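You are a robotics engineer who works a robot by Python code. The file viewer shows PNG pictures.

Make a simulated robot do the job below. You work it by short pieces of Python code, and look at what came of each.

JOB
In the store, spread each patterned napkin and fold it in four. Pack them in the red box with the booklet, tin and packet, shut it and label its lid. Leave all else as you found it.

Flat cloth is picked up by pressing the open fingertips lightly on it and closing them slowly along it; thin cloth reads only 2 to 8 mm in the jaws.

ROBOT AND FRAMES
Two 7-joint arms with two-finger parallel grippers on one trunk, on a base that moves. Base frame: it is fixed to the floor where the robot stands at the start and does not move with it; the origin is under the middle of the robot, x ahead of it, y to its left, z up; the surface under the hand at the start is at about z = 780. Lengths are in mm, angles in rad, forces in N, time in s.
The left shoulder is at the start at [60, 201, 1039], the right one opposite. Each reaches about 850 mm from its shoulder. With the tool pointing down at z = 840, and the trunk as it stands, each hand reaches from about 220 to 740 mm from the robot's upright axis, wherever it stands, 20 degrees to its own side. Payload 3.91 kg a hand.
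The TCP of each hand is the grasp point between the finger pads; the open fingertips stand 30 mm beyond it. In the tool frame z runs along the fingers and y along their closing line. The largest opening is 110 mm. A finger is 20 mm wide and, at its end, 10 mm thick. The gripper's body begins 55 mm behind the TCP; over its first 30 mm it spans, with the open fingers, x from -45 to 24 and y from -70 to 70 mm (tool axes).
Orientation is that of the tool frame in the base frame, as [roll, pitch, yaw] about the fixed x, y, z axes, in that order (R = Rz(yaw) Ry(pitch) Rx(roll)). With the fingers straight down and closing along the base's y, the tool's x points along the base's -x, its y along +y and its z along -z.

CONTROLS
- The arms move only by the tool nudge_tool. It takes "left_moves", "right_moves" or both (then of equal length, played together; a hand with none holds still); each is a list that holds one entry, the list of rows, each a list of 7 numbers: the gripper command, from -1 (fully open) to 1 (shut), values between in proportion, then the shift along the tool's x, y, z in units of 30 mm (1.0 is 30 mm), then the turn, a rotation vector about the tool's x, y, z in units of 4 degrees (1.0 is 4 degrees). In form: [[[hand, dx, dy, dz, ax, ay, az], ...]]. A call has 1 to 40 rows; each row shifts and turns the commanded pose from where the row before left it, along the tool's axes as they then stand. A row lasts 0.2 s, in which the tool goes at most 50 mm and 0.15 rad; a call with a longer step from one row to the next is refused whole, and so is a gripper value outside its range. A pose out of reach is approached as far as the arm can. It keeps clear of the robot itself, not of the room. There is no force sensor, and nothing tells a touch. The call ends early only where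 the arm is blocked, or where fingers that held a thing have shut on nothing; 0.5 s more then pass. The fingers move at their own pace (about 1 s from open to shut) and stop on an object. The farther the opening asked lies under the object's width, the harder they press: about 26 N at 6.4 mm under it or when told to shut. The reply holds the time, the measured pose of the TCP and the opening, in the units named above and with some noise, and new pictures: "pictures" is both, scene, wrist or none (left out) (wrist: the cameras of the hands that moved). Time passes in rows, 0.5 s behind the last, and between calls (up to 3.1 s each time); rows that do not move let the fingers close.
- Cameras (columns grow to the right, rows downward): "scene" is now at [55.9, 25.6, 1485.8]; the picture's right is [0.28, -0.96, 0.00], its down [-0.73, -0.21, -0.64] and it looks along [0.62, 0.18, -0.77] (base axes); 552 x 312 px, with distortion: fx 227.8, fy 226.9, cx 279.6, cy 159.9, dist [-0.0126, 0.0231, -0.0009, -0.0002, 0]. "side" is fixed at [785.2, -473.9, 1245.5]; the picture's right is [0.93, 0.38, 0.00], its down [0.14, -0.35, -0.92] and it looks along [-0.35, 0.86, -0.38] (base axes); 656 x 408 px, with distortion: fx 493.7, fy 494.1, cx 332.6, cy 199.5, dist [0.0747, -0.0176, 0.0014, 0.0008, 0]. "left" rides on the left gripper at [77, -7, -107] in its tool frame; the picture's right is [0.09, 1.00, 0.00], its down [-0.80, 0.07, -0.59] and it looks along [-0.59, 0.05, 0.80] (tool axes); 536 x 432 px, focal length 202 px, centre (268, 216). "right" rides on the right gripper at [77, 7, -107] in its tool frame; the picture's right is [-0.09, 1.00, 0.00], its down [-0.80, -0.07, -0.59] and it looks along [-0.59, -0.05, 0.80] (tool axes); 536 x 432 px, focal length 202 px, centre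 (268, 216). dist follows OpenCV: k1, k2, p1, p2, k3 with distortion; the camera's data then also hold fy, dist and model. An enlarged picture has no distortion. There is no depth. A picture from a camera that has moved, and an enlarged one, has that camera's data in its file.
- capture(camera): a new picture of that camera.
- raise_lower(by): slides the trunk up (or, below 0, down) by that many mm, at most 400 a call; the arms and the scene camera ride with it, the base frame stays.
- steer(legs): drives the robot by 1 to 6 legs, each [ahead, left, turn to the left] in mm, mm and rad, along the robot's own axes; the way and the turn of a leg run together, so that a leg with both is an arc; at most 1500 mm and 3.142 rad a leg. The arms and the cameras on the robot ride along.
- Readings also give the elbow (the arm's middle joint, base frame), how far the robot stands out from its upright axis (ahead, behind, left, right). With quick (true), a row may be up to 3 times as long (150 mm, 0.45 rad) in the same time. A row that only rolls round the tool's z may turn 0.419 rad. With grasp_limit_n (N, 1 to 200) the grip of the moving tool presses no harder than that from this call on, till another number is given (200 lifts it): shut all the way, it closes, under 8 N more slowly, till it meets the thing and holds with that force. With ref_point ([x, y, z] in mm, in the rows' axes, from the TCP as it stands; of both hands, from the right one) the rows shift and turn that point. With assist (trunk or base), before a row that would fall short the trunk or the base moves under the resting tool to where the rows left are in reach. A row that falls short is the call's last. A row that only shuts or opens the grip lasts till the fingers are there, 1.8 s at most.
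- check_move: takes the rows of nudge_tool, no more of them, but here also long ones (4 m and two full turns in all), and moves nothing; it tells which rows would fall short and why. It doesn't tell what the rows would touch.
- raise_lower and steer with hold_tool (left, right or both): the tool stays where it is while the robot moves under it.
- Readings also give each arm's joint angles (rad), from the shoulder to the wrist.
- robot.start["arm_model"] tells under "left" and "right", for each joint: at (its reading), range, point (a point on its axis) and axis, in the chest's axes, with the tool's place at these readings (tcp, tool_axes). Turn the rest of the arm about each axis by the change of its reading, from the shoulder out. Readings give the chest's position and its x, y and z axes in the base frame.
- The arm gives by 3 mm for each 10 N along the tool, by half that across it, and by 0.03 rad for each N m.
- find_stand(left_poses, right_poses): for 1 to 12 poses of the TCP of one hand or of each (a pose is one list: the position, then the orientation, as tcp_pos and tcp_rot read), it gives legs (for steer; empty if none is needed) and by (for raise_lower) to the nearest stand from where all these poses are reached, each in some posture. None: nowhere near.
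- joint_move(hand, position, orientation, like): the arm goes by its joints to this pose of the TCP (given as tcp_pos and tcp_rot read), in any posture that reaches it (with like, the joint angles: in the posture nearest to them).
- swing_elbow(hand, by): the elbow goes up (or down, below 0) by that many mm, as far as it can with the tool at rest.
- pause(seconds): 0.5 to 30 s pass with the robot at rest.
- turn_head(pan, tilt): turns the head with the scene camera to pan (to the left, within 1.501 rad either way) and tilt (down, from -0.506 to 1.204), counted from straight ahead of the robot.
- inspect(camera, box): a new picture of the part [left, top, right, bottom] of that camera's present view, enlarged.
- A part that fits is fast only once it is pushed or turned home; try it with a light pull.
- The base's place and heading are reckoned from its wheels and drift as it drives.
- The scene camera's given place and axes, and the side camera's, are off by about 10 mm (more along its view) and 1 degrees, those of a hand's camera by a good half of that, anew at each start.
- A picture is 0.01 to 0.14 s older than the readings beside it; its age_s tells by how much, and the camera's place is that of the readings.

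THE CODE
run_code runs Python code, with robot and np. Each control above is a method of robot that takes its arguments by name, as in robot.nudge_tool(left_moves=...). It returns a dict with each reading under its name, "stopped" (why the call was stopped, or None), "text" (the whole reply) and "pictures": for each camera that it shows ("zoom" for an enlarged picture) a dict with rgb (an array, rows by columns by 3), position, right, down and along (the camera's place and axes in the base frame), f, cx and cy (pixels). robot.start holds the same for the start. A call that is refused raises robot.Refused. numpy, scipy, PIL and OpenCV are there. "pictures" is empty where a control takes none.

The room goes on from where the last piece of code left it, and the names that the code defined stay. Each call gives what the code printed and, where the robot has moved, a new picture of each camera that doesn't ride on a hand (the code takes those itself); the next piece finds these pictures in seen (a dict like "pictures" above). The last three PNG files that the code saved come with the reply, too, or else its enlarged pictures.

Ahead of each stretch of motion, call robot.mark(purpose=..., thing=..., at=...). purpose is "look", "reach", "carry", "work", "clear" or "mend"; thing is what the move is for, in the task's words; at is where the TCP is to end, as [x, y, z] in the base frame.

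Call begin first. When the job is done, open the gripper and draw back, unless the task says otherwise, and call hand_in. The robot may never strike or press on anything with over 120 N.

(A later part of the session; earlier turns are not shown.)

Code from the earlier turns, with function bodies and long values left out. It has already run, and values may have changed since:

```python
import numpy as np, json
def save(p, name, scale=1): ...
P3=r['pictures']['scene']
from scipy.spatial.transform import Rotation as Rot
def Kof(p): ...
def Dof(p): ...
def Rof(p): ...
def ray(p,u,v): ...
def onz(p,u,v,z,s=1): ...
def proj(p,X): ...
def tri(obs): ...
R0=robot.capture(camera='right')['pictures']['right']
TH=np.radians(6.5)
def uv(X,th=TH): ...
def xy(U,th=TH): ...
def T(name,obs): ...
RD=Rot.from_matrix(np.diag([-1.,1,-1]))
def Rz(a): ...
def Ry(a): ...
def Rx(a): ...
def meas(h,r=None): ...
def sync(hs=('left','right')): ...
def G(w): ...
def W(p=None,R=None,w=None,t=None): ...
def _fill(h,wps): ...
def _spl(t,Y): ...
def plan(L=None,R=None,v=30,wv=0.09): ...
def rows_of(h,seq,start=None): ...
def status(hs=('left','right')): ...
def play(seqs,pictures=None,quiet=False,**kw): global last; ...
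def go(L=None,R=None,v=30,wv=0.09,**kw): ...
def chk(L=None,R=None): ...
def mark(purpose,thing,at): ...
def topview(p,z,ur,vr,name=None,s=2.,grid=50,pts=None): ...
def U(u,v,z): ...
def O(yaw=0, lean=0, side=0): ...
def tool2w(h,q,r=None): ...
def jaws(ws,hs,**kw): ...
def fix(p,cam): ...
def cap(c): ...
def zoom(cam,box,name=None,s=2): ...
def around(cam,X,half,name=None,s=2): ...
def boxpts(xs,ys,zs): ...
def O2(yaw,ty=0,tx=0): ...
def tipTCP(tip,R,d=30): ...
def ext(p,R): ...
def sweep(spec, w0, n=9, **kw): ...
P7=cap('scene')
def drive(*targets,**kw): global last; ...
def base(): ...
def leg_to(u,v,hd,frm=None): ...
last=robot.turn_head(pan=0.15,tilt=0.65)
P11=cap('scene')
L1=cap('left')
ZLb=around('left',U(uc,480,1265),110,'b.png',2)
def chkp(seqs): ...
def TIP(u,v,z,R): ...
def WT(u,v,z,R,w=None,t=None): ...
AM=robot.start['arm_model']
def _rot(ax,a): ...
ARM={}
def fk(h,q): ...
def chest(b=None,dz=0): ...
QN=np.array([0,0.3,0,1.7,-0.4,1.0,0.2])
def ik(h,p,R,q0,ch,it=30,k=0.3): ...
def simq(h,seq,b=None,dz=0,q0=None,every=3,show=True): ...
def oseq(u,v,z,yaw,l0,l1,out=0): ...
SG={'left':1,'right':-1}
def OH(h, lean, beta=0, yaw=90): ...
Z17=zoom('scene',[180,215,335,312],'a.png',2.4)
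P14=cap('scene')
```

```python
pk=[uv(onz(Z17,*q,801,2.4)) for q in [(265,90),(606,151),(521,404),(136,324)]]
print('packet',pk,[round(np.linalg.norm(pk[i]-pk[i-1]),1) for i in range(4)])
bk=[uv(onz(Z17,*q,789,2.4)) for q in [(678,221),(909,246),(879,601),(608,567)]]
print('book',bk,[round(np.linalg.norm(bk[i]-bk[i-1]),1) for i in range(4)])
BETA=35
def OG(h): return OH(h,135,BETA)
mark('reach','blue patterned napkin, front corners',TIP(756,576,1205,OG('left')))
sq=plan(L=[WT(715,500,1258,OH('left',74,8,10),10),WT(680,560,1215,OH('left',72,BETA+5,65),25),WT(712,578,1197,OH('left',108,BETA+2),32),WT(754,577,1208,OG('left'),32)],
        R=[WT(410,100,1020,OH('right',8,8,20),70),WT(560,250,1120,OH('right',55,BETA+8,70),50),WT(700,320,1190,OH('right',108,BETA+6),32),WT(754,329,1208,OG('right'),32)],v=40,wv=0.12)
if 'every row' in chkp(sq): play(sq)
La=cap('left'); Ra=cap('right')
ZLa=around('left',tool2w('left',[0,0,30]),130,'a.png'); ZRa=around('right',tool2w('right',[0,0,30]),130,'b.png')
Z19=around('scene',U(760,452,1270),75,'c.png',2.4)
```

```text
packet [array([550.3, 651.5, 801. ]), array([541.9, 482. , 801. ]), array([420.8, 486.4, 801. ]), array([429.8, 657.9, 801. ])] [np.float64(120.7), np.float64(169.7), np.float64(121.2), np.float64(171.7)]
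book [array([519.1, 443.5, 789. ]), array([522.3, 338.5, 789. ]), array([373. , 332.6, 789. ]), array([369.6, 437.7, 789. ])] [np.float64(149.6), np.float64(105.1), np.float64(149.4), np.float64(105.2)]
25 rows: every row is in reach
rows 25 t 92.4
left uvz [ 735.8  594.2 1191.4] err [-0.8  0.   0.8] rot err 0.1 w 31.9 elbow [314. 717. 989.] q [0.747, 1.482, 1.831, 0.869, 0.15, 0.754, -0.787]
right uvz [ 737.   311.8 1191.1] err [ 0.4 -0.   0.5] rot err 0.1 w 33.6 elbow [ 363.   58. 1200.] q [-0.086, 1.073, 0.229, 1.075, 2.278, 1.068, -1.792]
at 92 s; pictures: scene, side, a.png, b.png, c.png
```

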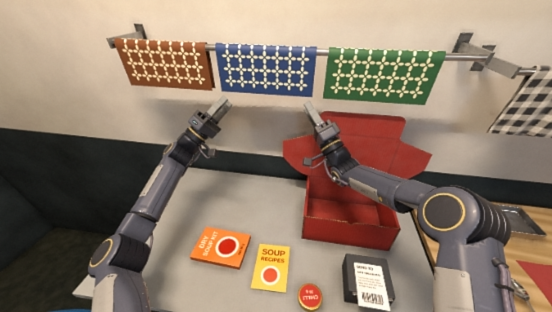

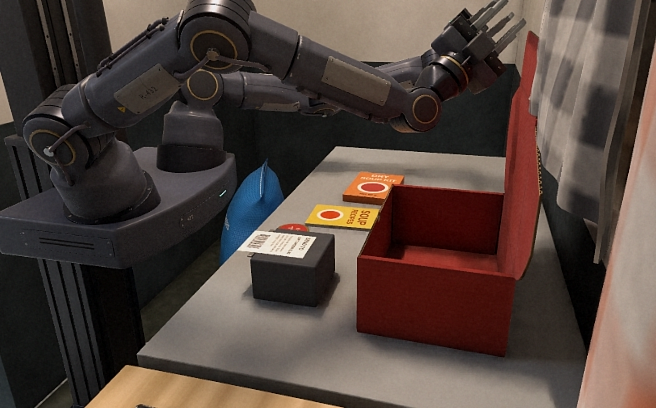

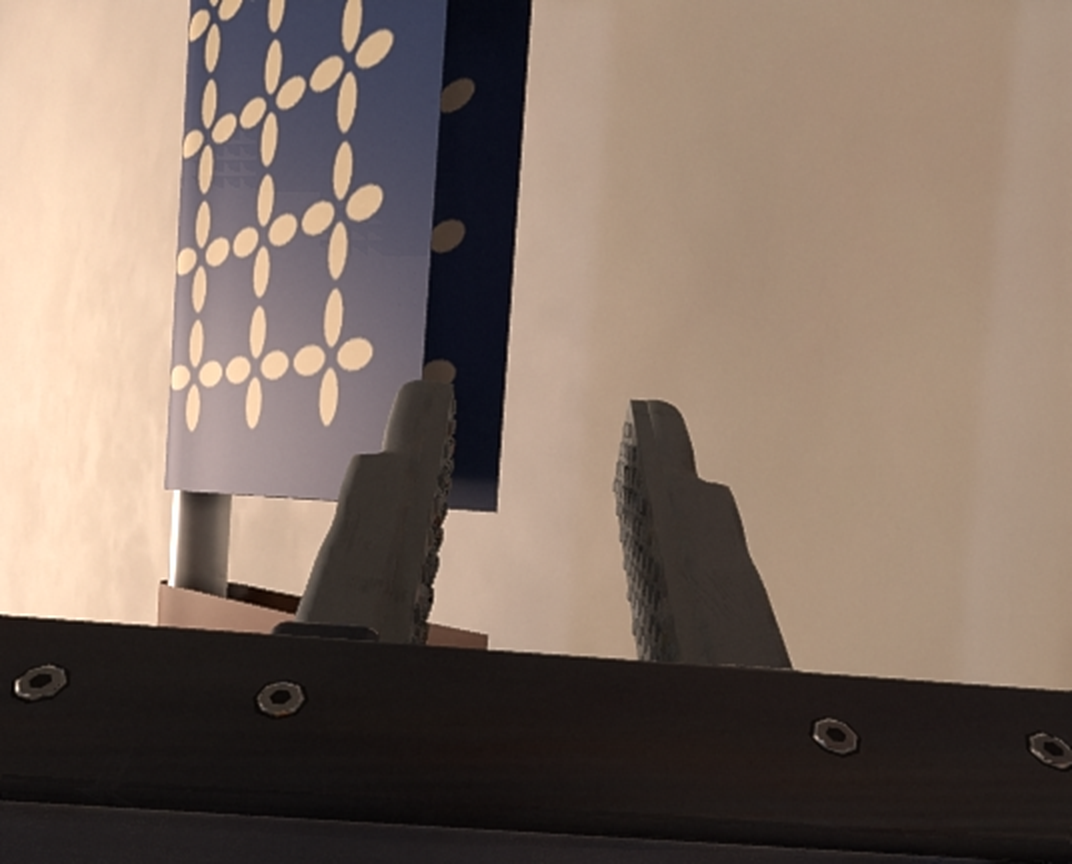

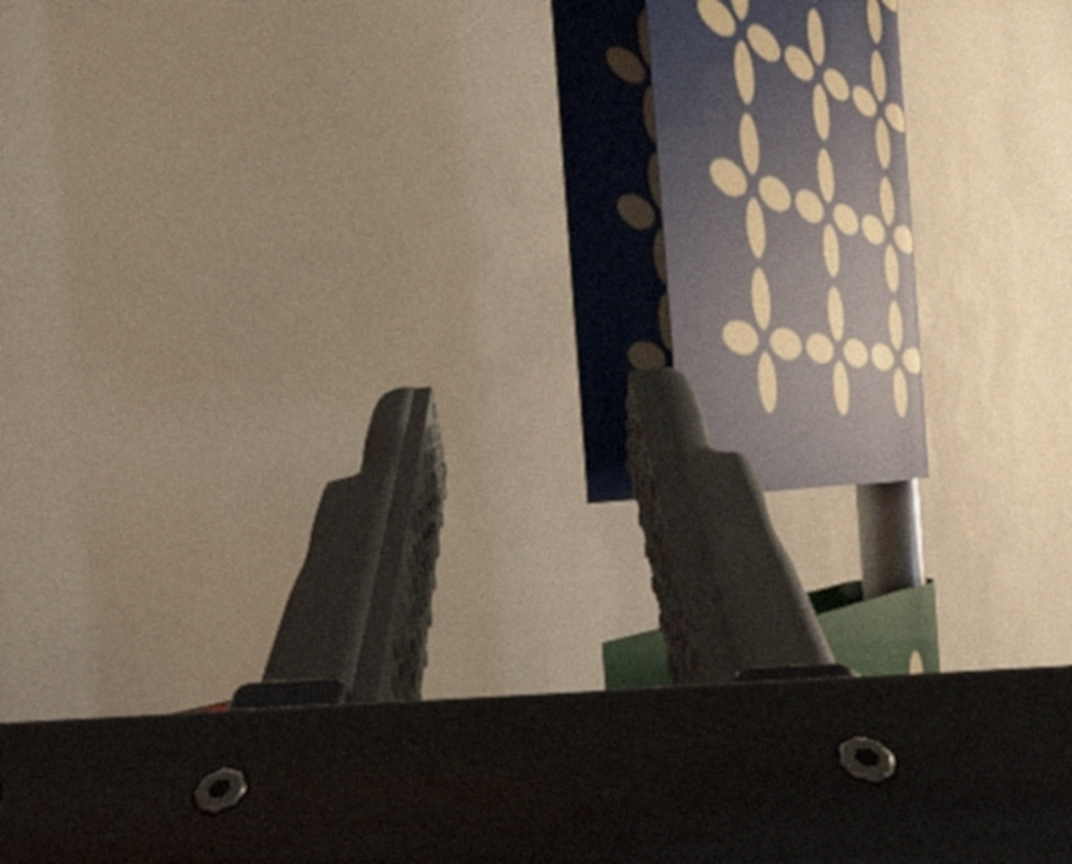

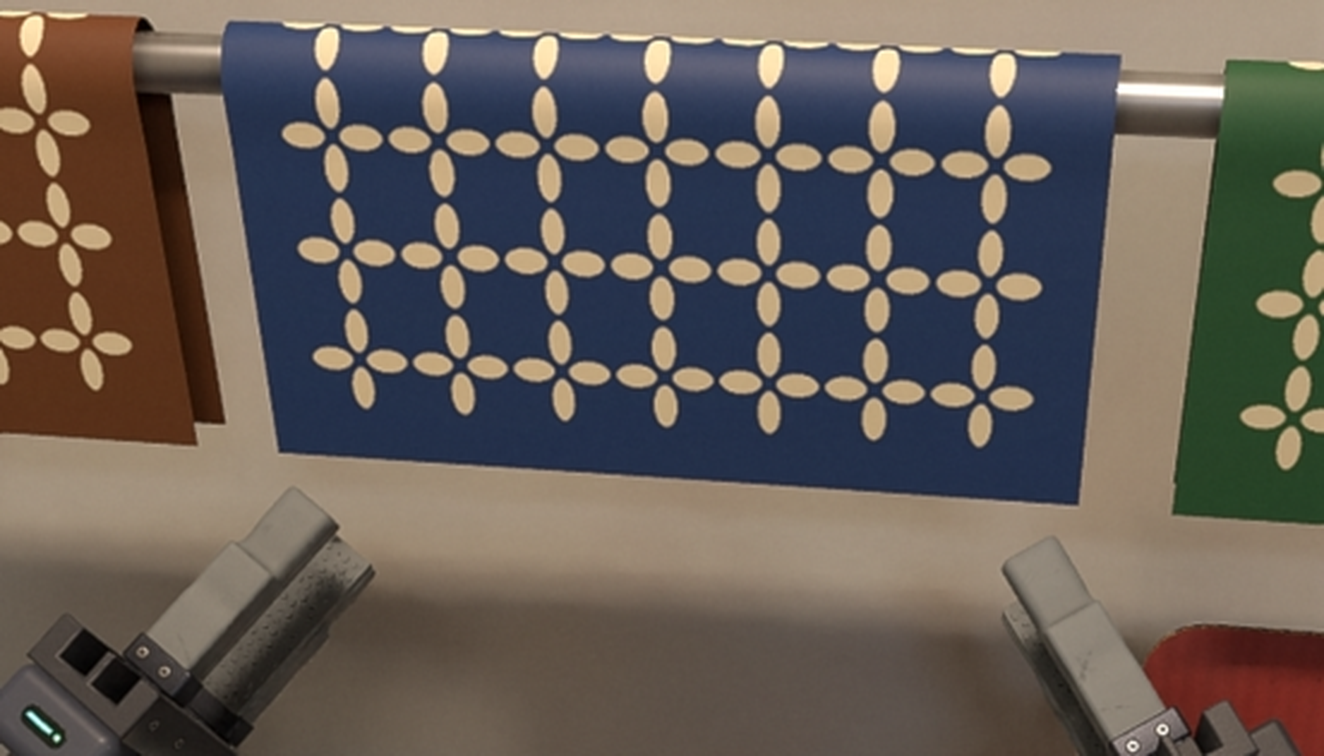

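```python
fl=T('flower L',[(ZLa,333,357,2),(Z19,360,358,2.4),(ZLb,988,515,2)][:2])
fr=T('flower R',[(ZRa,763,340,2),(Z19,982,398,2.4)])
T('flower L hands',[(ZLa,333,357,2),(L1,686,373,2)])
T('flower R hands',[(ZRa,763,340,2),(L1,270,341,2)])
T('back L',[(ZLa,497,511,2),(ZLa if 0 else L1,738,308,2)])
T('back R',[(ZRa,589,502,2),(L1,221,260,2)])
for h,sg in (('left',-1),('right',1)):
    print(h,(proj(Z19,tool2w(h,[[-10,sg*21,30],[10,sg*21,30],[10,-sg*16,30]]))*2.4).round())
for h,p_ in (('left',ZLa),('right',ZRa)):
    print(h,(proj(p_,tool2w(h,[[10,-16,30],[10,16,30]]))*2).round())
```

```text
flower L [ 683.4  639.5 1276.4] uv [ 751.4  558.  1276.4] [1.6, 1.6]
flower R [ 702.   428.8 1275.5] uv [ 746.   346.6 1275.5] [3.3, 3.3]
flower L hands [ 680.5  639.  1271.4] uv [ 748.5  557.9 1271.4] [0.4, 0.4]
flower R hands [ 700.5  432.6 1271.7] uv [ 745.   350.5 1271.7] [1.6, 1.6]
back L [ 702.6  674.3 1238.9] uv [ 774.4  590.4 1238.9] [0.3, 0.3]
back R [ 730.3  401.7 1237.7] uv [ 771.   316.5 1237.7] [1.7, 1.7]
left [[301. 500.]
 [340. 533.]
 [372. 572.]]
right [[1038.  544.]
 [ 987.  572.]
 [ 988.  611.]]
left [[455. 380.]
 [631. 395.]]
right [[446. 393.]
 [623. 378.]]
at 92 s; pictures: none, as the robot has not moved
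```

```python
mark('reach','blue patterned napkin, front corners',TIP(746,573,1263,OG('left')))
go(L=[WT(746,574,1222,OG('left'),32),WT(746,573,1263,OG('left'),32)],R=[WT(745,332,1222,OG('right'),32),WT(745,333,1263,OG('right'),32)],v=12)
ZLc=around('left',tool2w('left',[0,0,30]),110,'a.png'); ZRc=around('right',tool2w('right',[0,0,30]),110,'b.png')
Z19=around('scene',U(760,452,1270),75,'c.png',2.4)
```

```text
rows 5 t 93.8
left uvz [ 727.9  590.7 1246.6] err [-0.7  0.5  1. ] rot err 0.2 w 31.9 elbow [ 314.  723. 1022.] q [0.735, 1.384, 1.824, 0.888, 0.171, 0.688, -0.717]
right uvz [ 727.2  315.7 1246.5] err [-0.4 -0.1  0.9] rot err 0.1 w 33.6 elbow [ 345.   55. 1228.] q [-0.117, 0.976, 0.25, 1.091, 2.292, 0.979, -1.772]
at 94 s; pictures: scene, side, a.png, b.png, c.png
```

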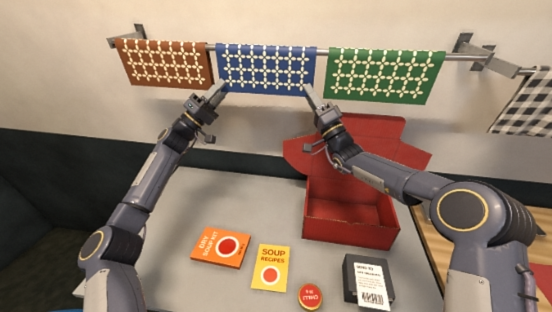

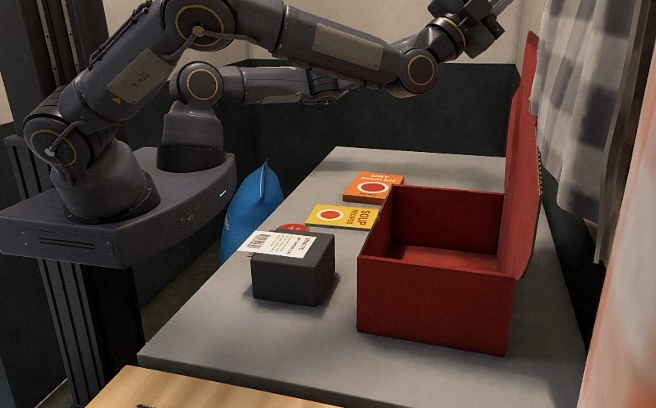

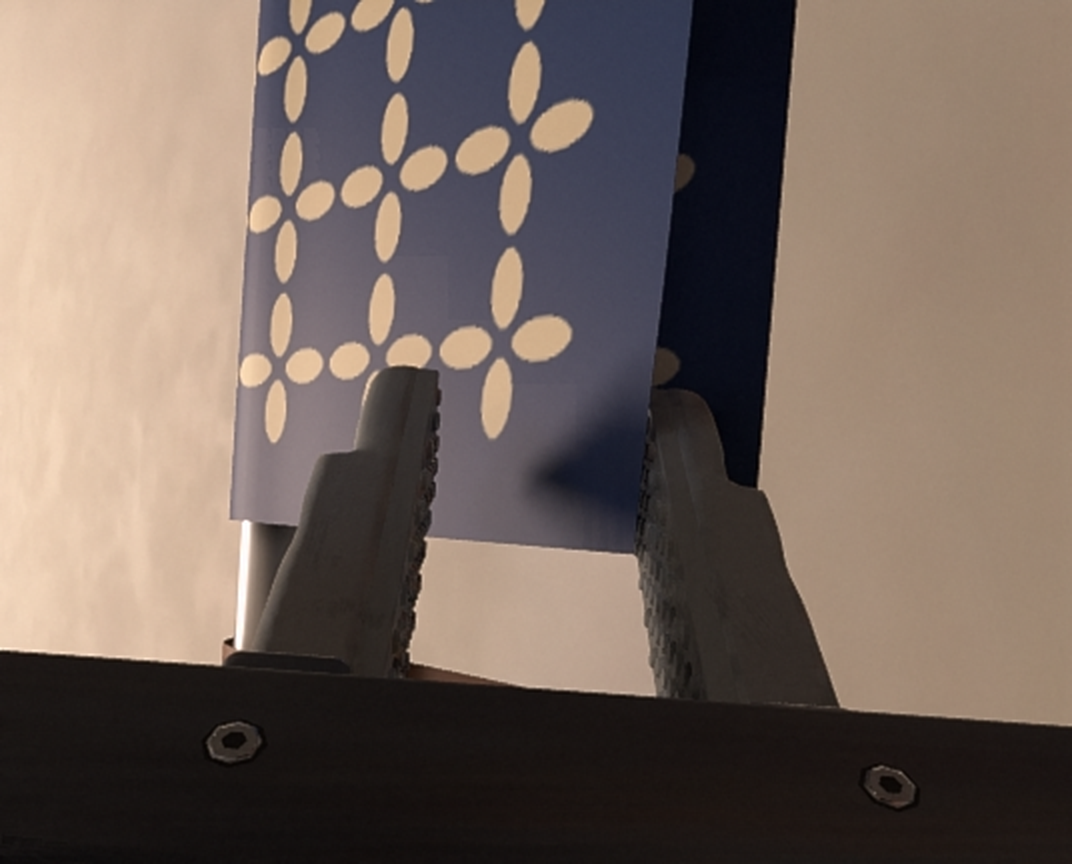

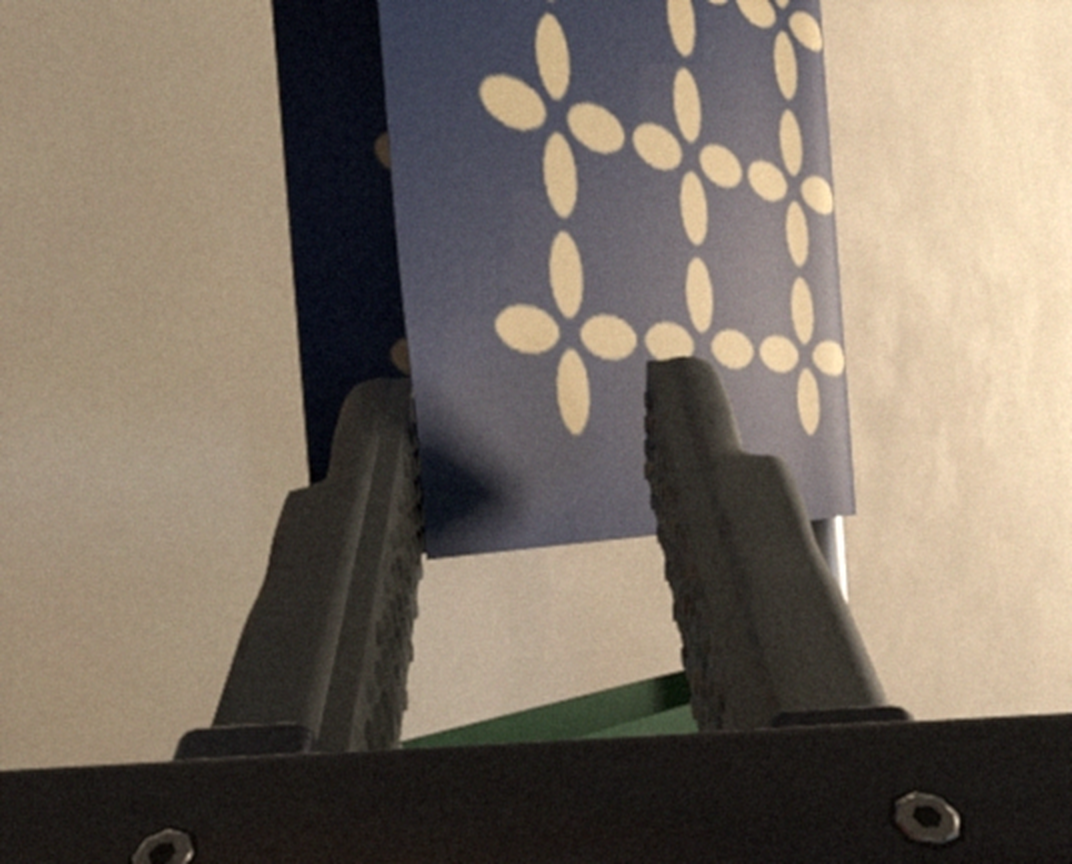

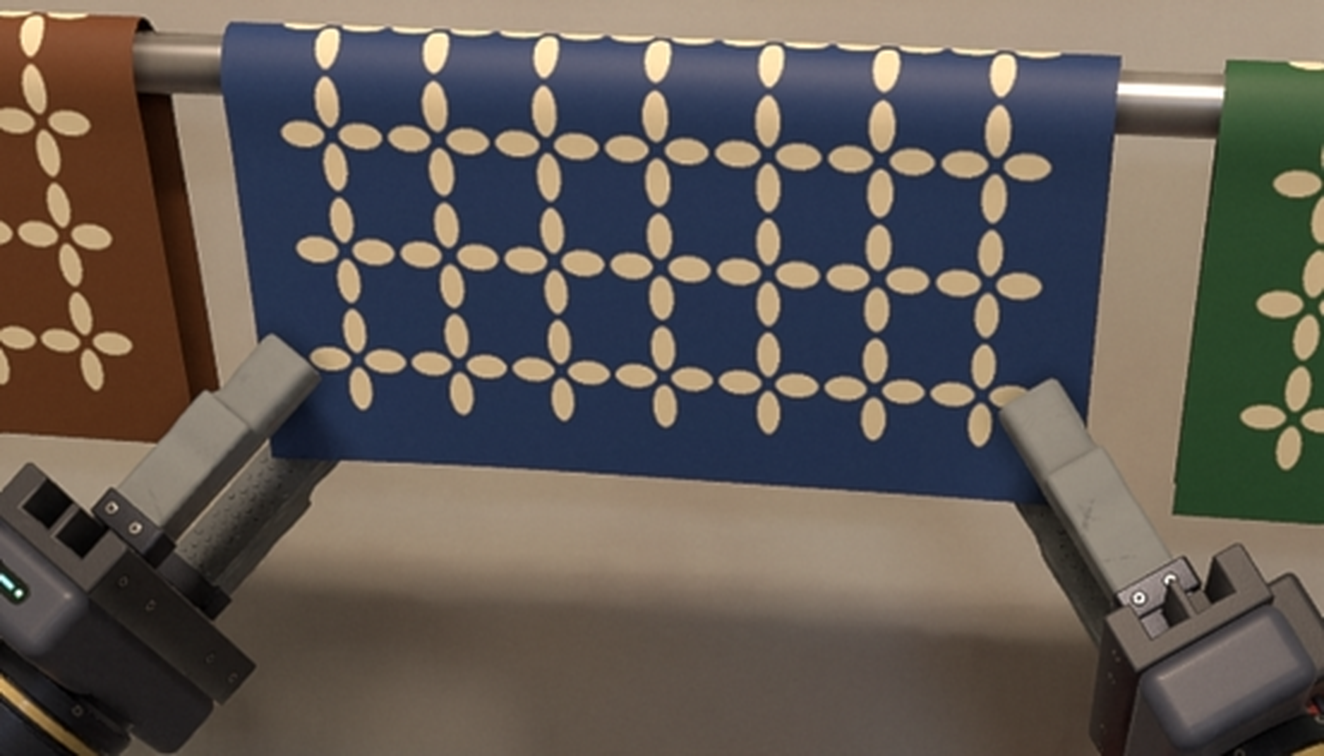

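```python
jaws([22,12,0],['left','right'])
ZLc=around('left',tool2w('left',[0,0,30]),110,'a.png'); ZRc=around('right',tool2w('right',[0,0,30]),110,'b.png')
Z19=around('scene',U(760,452,1270),75,'c.png',2.4)
```

```text
rows 3 t 100.4
left uvz [ 727.7  590.5 1246.2] err [-0.9  0.3  0.6] rot err 0.2 w 1.7 elbow [ 314.  723. 1021.] q [0.735, 1.386, 1.827, 0.892, 0.173, 0.686, -0.721]
right uvz [ 726.9  316.4 1246.4] err [-0.7  0.7  0.8] rot err 0.3 w 2.0 elbow [ 344.   55. 1229.] q [-0.119, 0.972, 0.248, 1.094, 2.293, 0.976, -1.772]
at 100 s; pictures: scene, side, a.png, b.png, c.png
```

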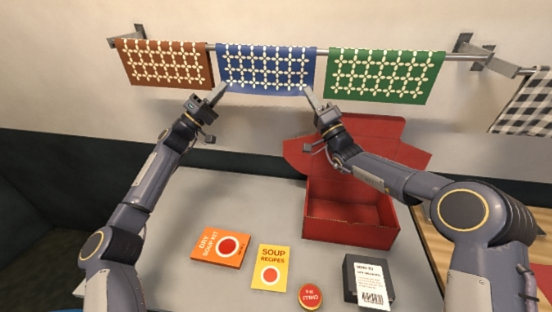

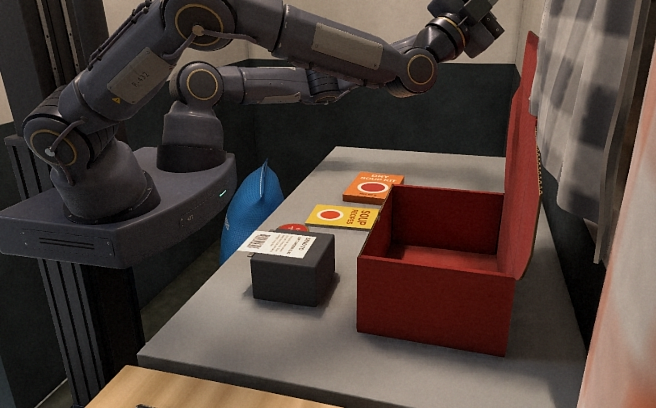

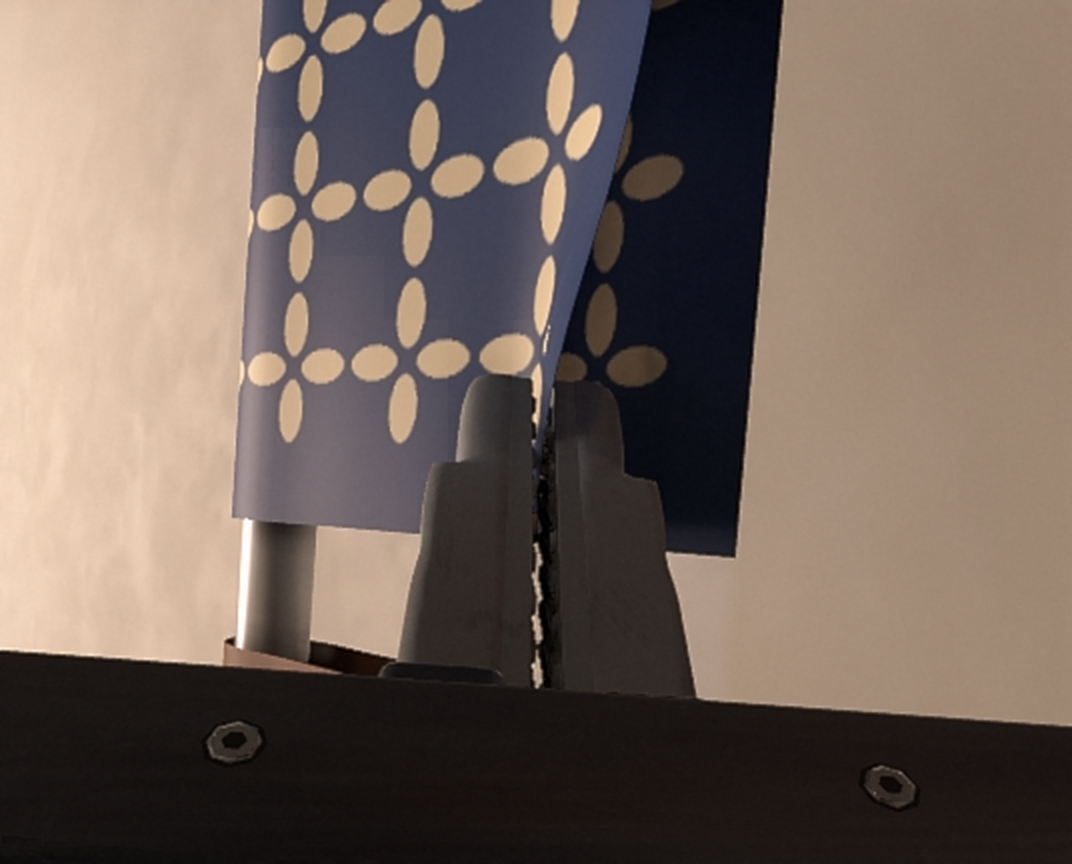

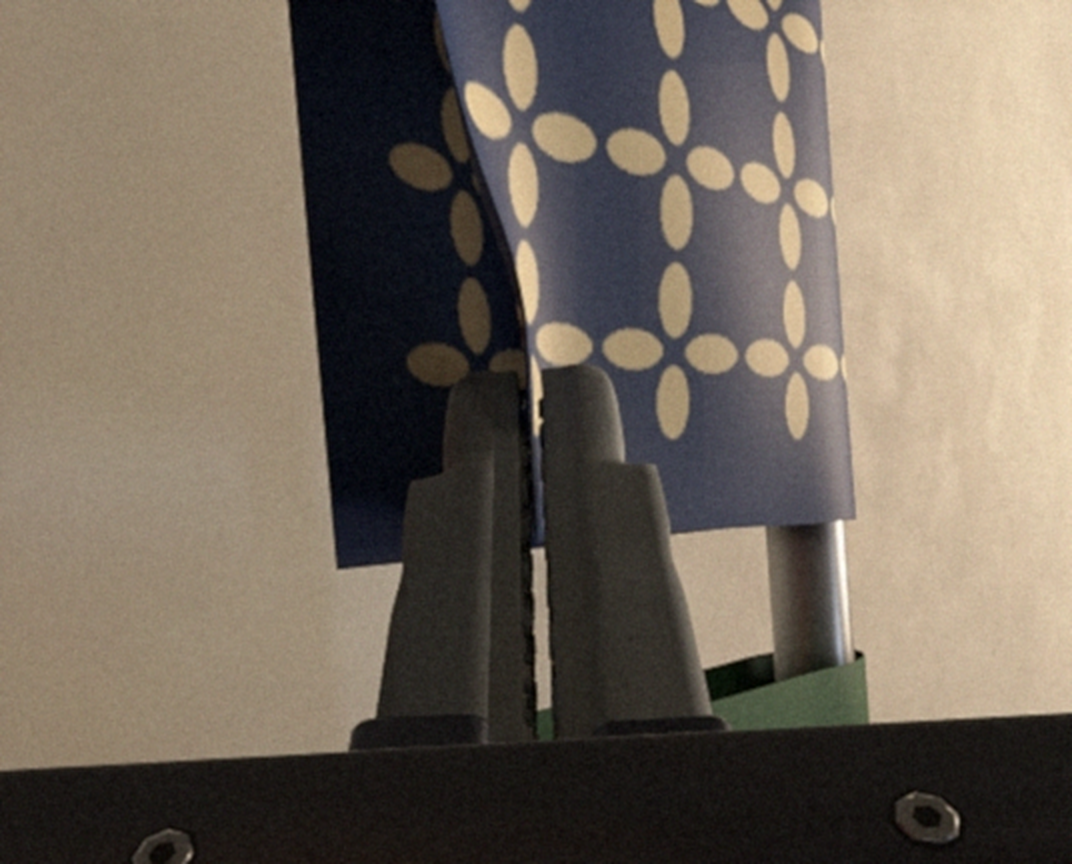

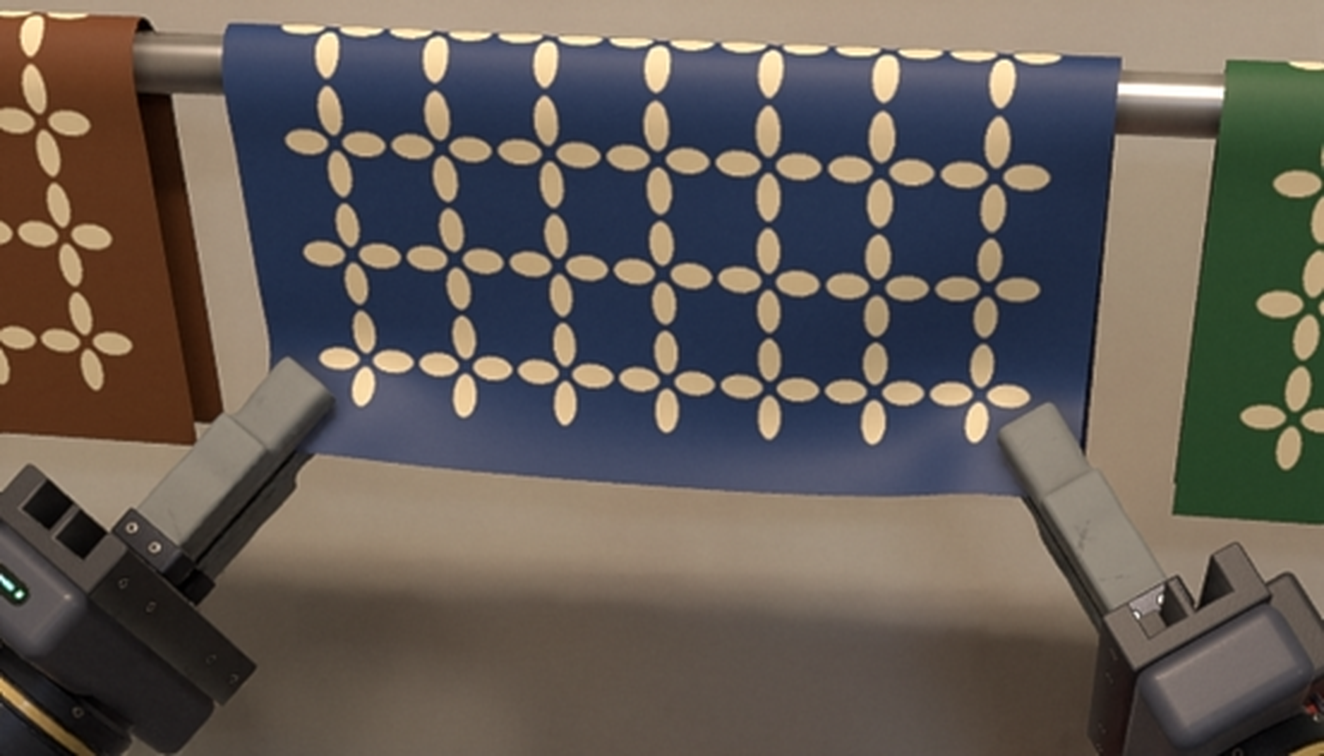

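```python
print('leg',uv(onz(P7,772,522,0,2.5)),'sack foot',uv(onz(P7,728,497,0,2.5)))
T('sack seam',[(P7,772,385,2.5),(P11,337,690,2.5),(P3,615,497,2)])
for zb in (150,250,330): print(zb,[onz(R0,*q,zb,2).round() for q in [(385,10),(470,146),(660,122),(730,10)]])
def both(u,vc,z,lean,beta,w=None,t=None,hw=120):
    return {h:WT(u,vc+SG[h]*hw,z,OH(h,lean,beta),w,t) for h in ('left','right')}
def plan2(ws,**kw): return plan(L=[w['left'] for w in ws],R=[w['right'] for w in ws],**kw)
sq=plan2([both(700,453,1262,133,35,0),both(600,453,1275,115,35),both(520,453,1275,92,35),both(480,453,1220,72,28),both(480,453,1150,62,22)],v=22,wv=0.09)
mark('carry','blue patterned napkin',TIP(480,573,1150,OH('left',62,22)))
if 'every row' in chkp(sq): play(sq)
save(cap('scene'),'a.png',2.5)
```

```text
leg [339.7 916.1   0. ] sack foot [ 197.9 1056.1    0. ]
sack seam [ 202.4 1048.3  515.5] uv [ 319.8 1018.7  515.5] [5.3, 8.4, 12.1]
150 [array([  52., -258.,  150.]), array([ 234., -158.,  150.]), array([229., 181., 150.]), array([ 99., 276., 150.])]
250 [array([  72., -233.,  250.]), array([ 233., -144.,  250.]), array([229., 156., 250.]), array([114., 241., 250.])]
330 [array([  87., -213.,  330.]), array([ 232., -133.,  330.]), array([229., 137., 330.]), array([125., 213., 330.])]
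19 rows: every row is in reach
rows 19 t 104.9
left uvz [ 454.6  584.5 1163.4] err [-0.9  0.3  0.3] rot err 0.2 w 1.7 elbow [ -22.  702. 1288.] q [2.241, 0.435, 2.227, 2.011, -0.026, 0.433, 1.012]
right uvz [ 454.6  321.8 1162.8] err [-0.9  0.1 -0.3] rot err 0.2 w 2.0 elbow [  30.  113. 1374.] q [-1.84, 0.435, -1.295, 2.033, 2.655, -0.065, -0.74]
at 105 s; pictures: scene, side, a.png
```

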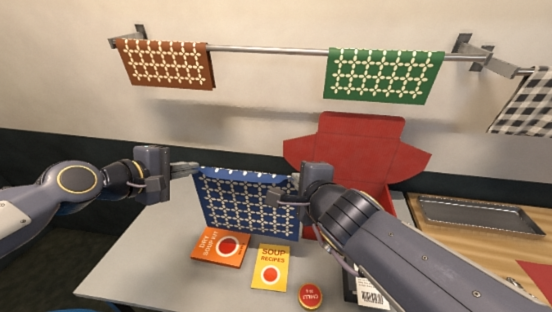

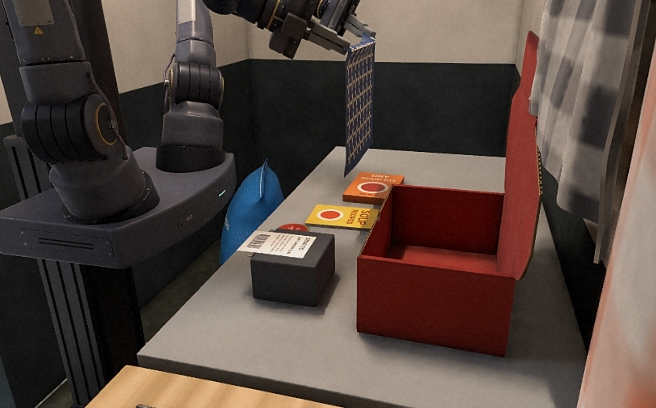

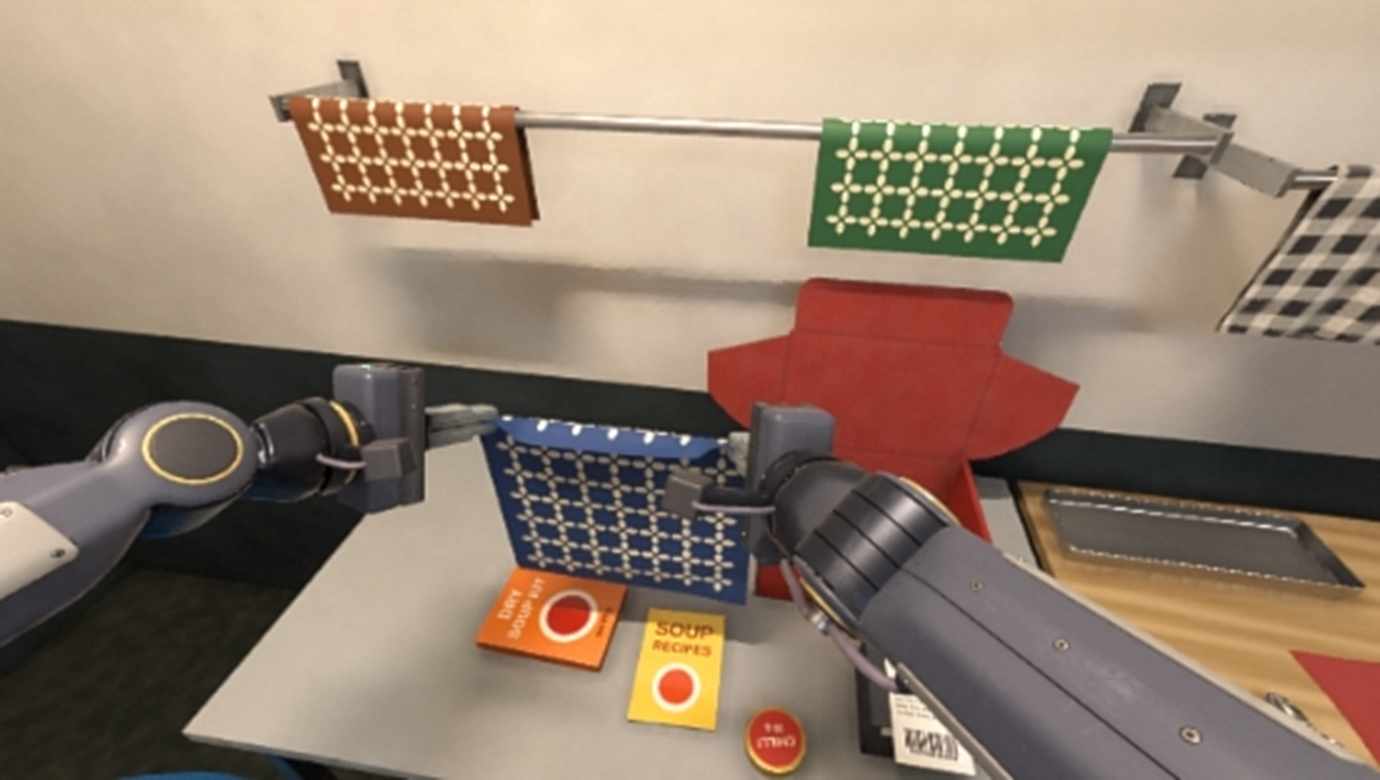

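```python
def laypath(ufar,vc,du=0,dv=0,b0=30):
    # ufar: where the far hem is to end
    e=ufar-256
    ws=[both(590+du*0+(du if 0 else 0)+du*0,vc+dv+30,1120,66,b0+5) if 0 else both(ufar-170+du,vc+dv+15,1110,66,b0+5),
        both(ufar-20+du,vc+dv,1075,68,b0),both(ufar+8+du,vc+dv,1045,66,b0-3),both(ufar-22+du,vc+dv,1022,62,b0-6),
        both(e+110+du,vc+dv,888,45,18),both(e+25+du,vc+dv,812,30,12),both(e+du,vc+dv,790,26,10)]
    return ws
for bu,bv in ((120,590),(120,620)):
  for b0 in (30,38):
    b=base(); sq=plan2(laypath(862,630,b[0]-bu,b[1]-bv,b0),v=24,wv=0.09); print(bu,bv,b0); chkp(sq)
for h in sq: simq(h,sq[h],every=5)
```

```text
120 590 30
30 rows: every row is in reach
120 590 38
30 rows: every row is in reach
120 620 30
31 rows: every row is in reach
120 620 38
31 rows: every row is in reach
  left 0 [1.9, 0.65, 2.13, 2.01, -0.7, 0.53, 1.59] err 0 margin 0.35 elbow [  -1.  766. 1226.]
  left 5 [1.32, 0.59, 1.57, 1.93, -0.2, 0.28, 1.06] err 0 margin 0.72 elbow [ 112.  760. 1240.]
  left 10 [0.08, 0.46, -0.02, 1.62, 1.37, 0.63, -0.19] err 0 margin 1.03 elbow [ 216.  607. 1319.]
  left 15 [0.05, 0.78, -0.02, 1.25, 1.31, 0.52, -0.08] err 0 margin 1.22 elbow [ 303.  586. 1261.]
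  left 20 [0.03, 0.65, -0.0, 1.67, 1.66, 0.25, -0.41] err 0 margin 0.99 elbow [ 271.  589. 1289.]
  left 25 [-0.12, 0.67, -0.14, 1.93, 2.6, 0.18, -1.21] err 0 margin 0.26 elbow [ 274.  559. 1297.]
  left 30 [-0.27, 0.77, -0.27, 2.08, 3.19, 0.12, -1.63] err 0 margin -0.33 elbow [ 293.  517. 1288.]
  right 0 [-1.79, 0.41, -1.26, 2.04, 2.5, -0.04, -0.62] err 0 margin 0.36 elbow [  37.  105. 1375.]
  right 5 [-0.07, 0.17, 0.05, 2.0, 1.56, 0.39, -0.28] err 0 margin 0.65 elbow [ 124.  -21. 1353.]
  right 10 [0.01, 0.47, -0.01, 1.65, 1.44, 0.56, -0.23] err 0 margin 1.01 elbow [ 221.  -16. 1321.]
  right 15 [0.02, 0.78, -0.01, 1.27, 1.34, 0.48, -0.1] err 0 margin 1.23 elbow [ 305.    4. 1263.]
  right 20 [-0.01, 0.67, 0.01, 1.67, 1.78, 0.22, -0.51] err 0 margin 0.98 elbow [ 275.    0. 1289.]
  right 25 [-0.18, 0.69, -0.16, 1.93, 2.76, 0.19, -1.32] err 0 margin 0.10 elbow [ 278.   37. 1297.]
  right 30 [-0.32, 0.79, -0.26, 2.07, 3.39, 0.13, -1.77] err 0 margin -0.53 elbow [ 295.   78. 1288.]
at 105 s; pictures: scene, side
```

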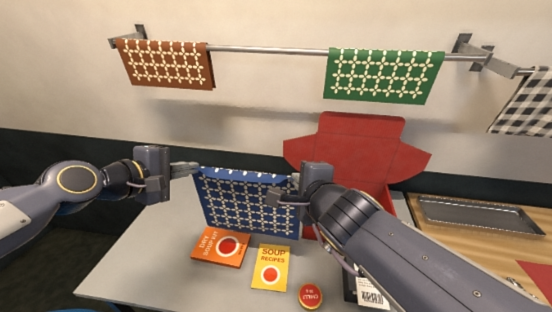

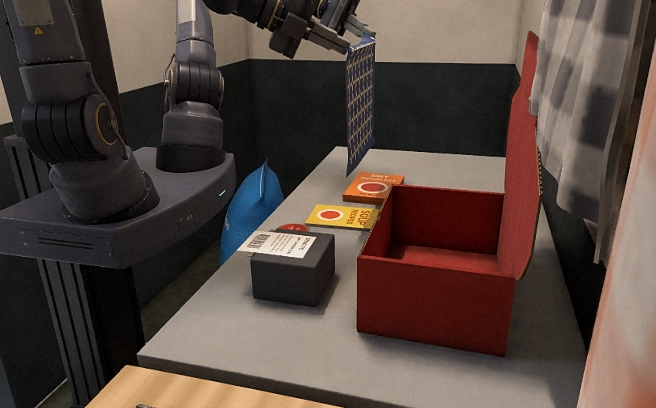

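```python
mark('carry','blue patterned napkin',TIP(573,873,1150,OH('left',62,22)))
drive((100,590,0))
last=robot.turn_head(pan=0.05,tilt=0.82)
status()
P15=cap('scene'); save(P15,'a.png',2.5)
topview(P15,780,(280,950),(200,1000),'b.png',1.4)
```

```text
stopped None base [ 97.1 588.7  -0. ] t 107.8 [480.0, 290.0, 480.0, 290.0]
left uvz [ 547.7  878.7 1163.8] err [ 0.1 -0.4  0.1] rot err 0.0 w 1.7 elbow [  72.  998. 1289.] q [2.244, 0.433, 2.231, 2.011, -0.026, 0.435, 1.011]
right uvz [ 546.3  616.  1163.5] err [ 0.  -0.5  0.1] rot err 0.0 w 2.0 elbow [ 121.  409. 1374.] q [-1.84, 0.433, -1.295, 2.033, 2.656, -0.066, -0.744]
at 109 s; pictures: scene, side, a.png, b.png
```

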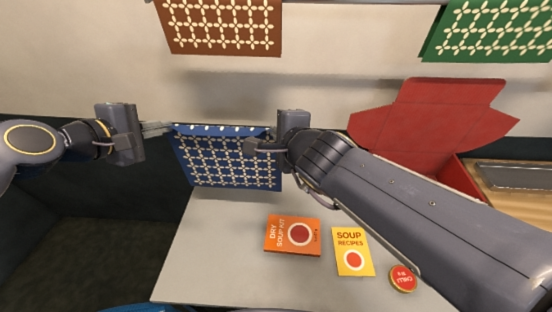

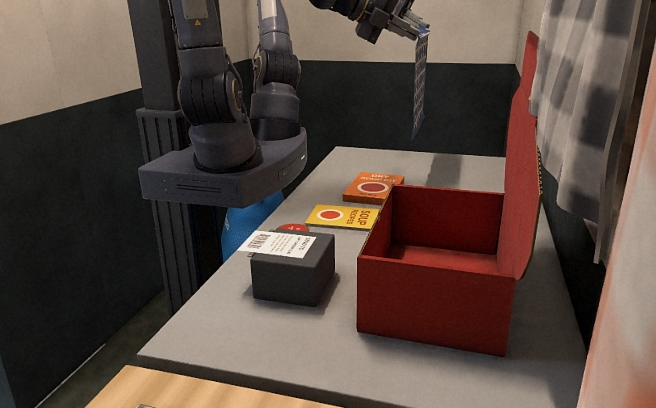

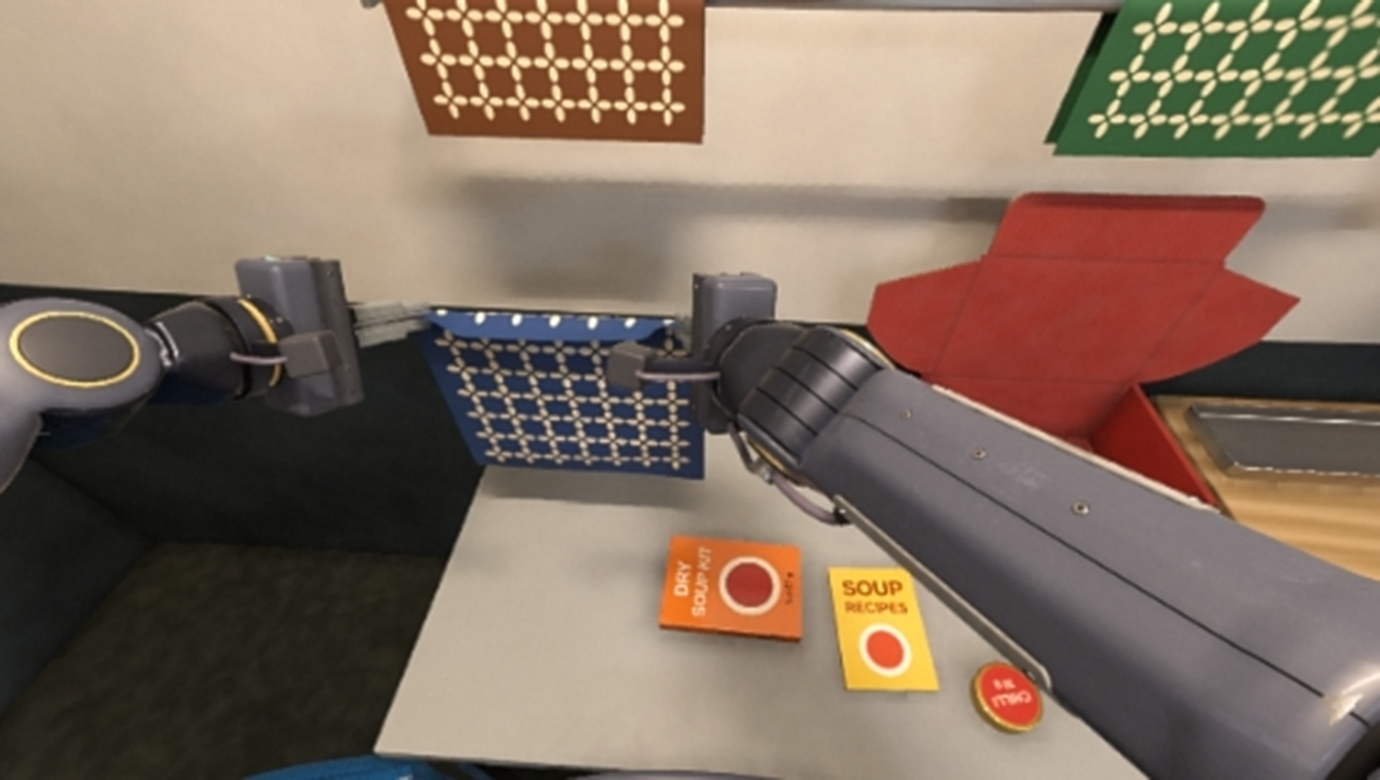

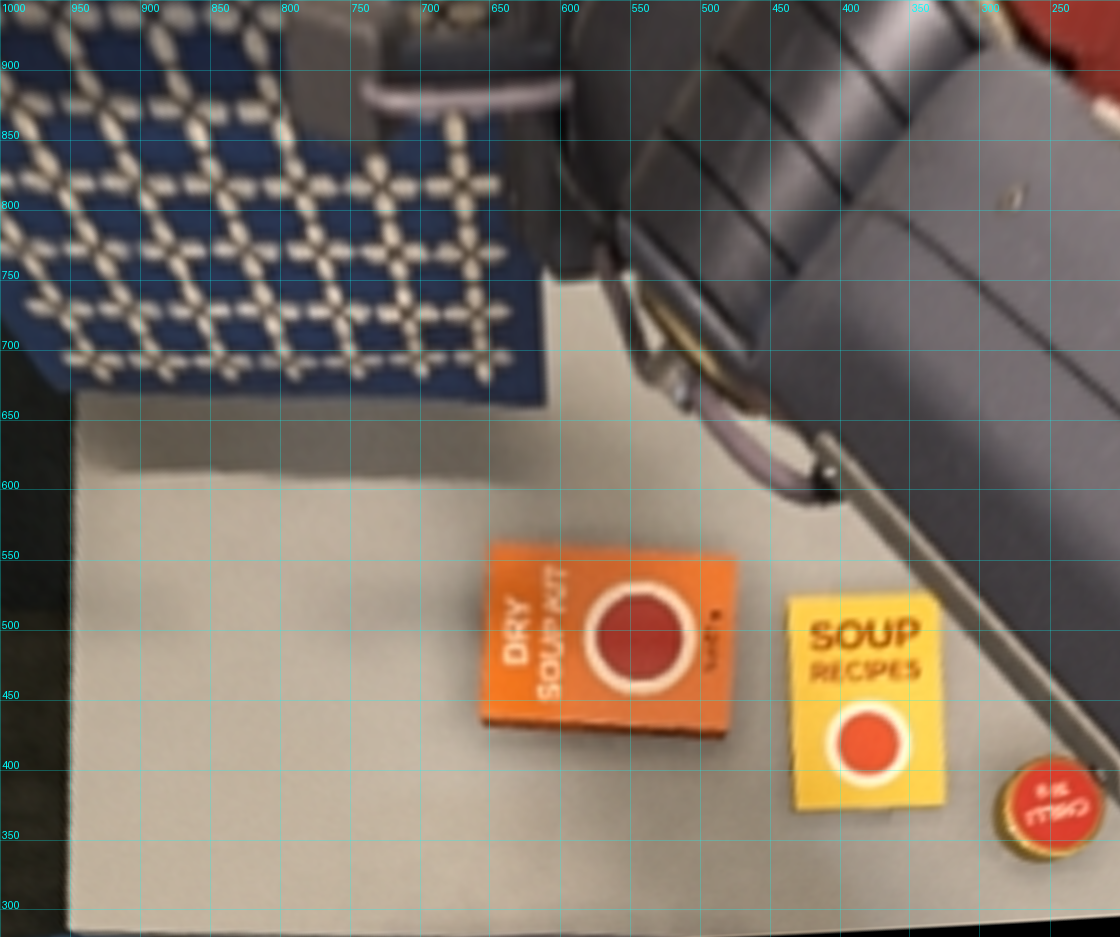

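```python
Z20=around('scene',U(590,750,1080),70,'a.png',2.4)
save(cap('left'),'b.png',2)
Z21=zoom('side',[370,0,470,150],'c.png',2)
```

```text
at 109 s; pictures: a.png, b.png, c.png
```

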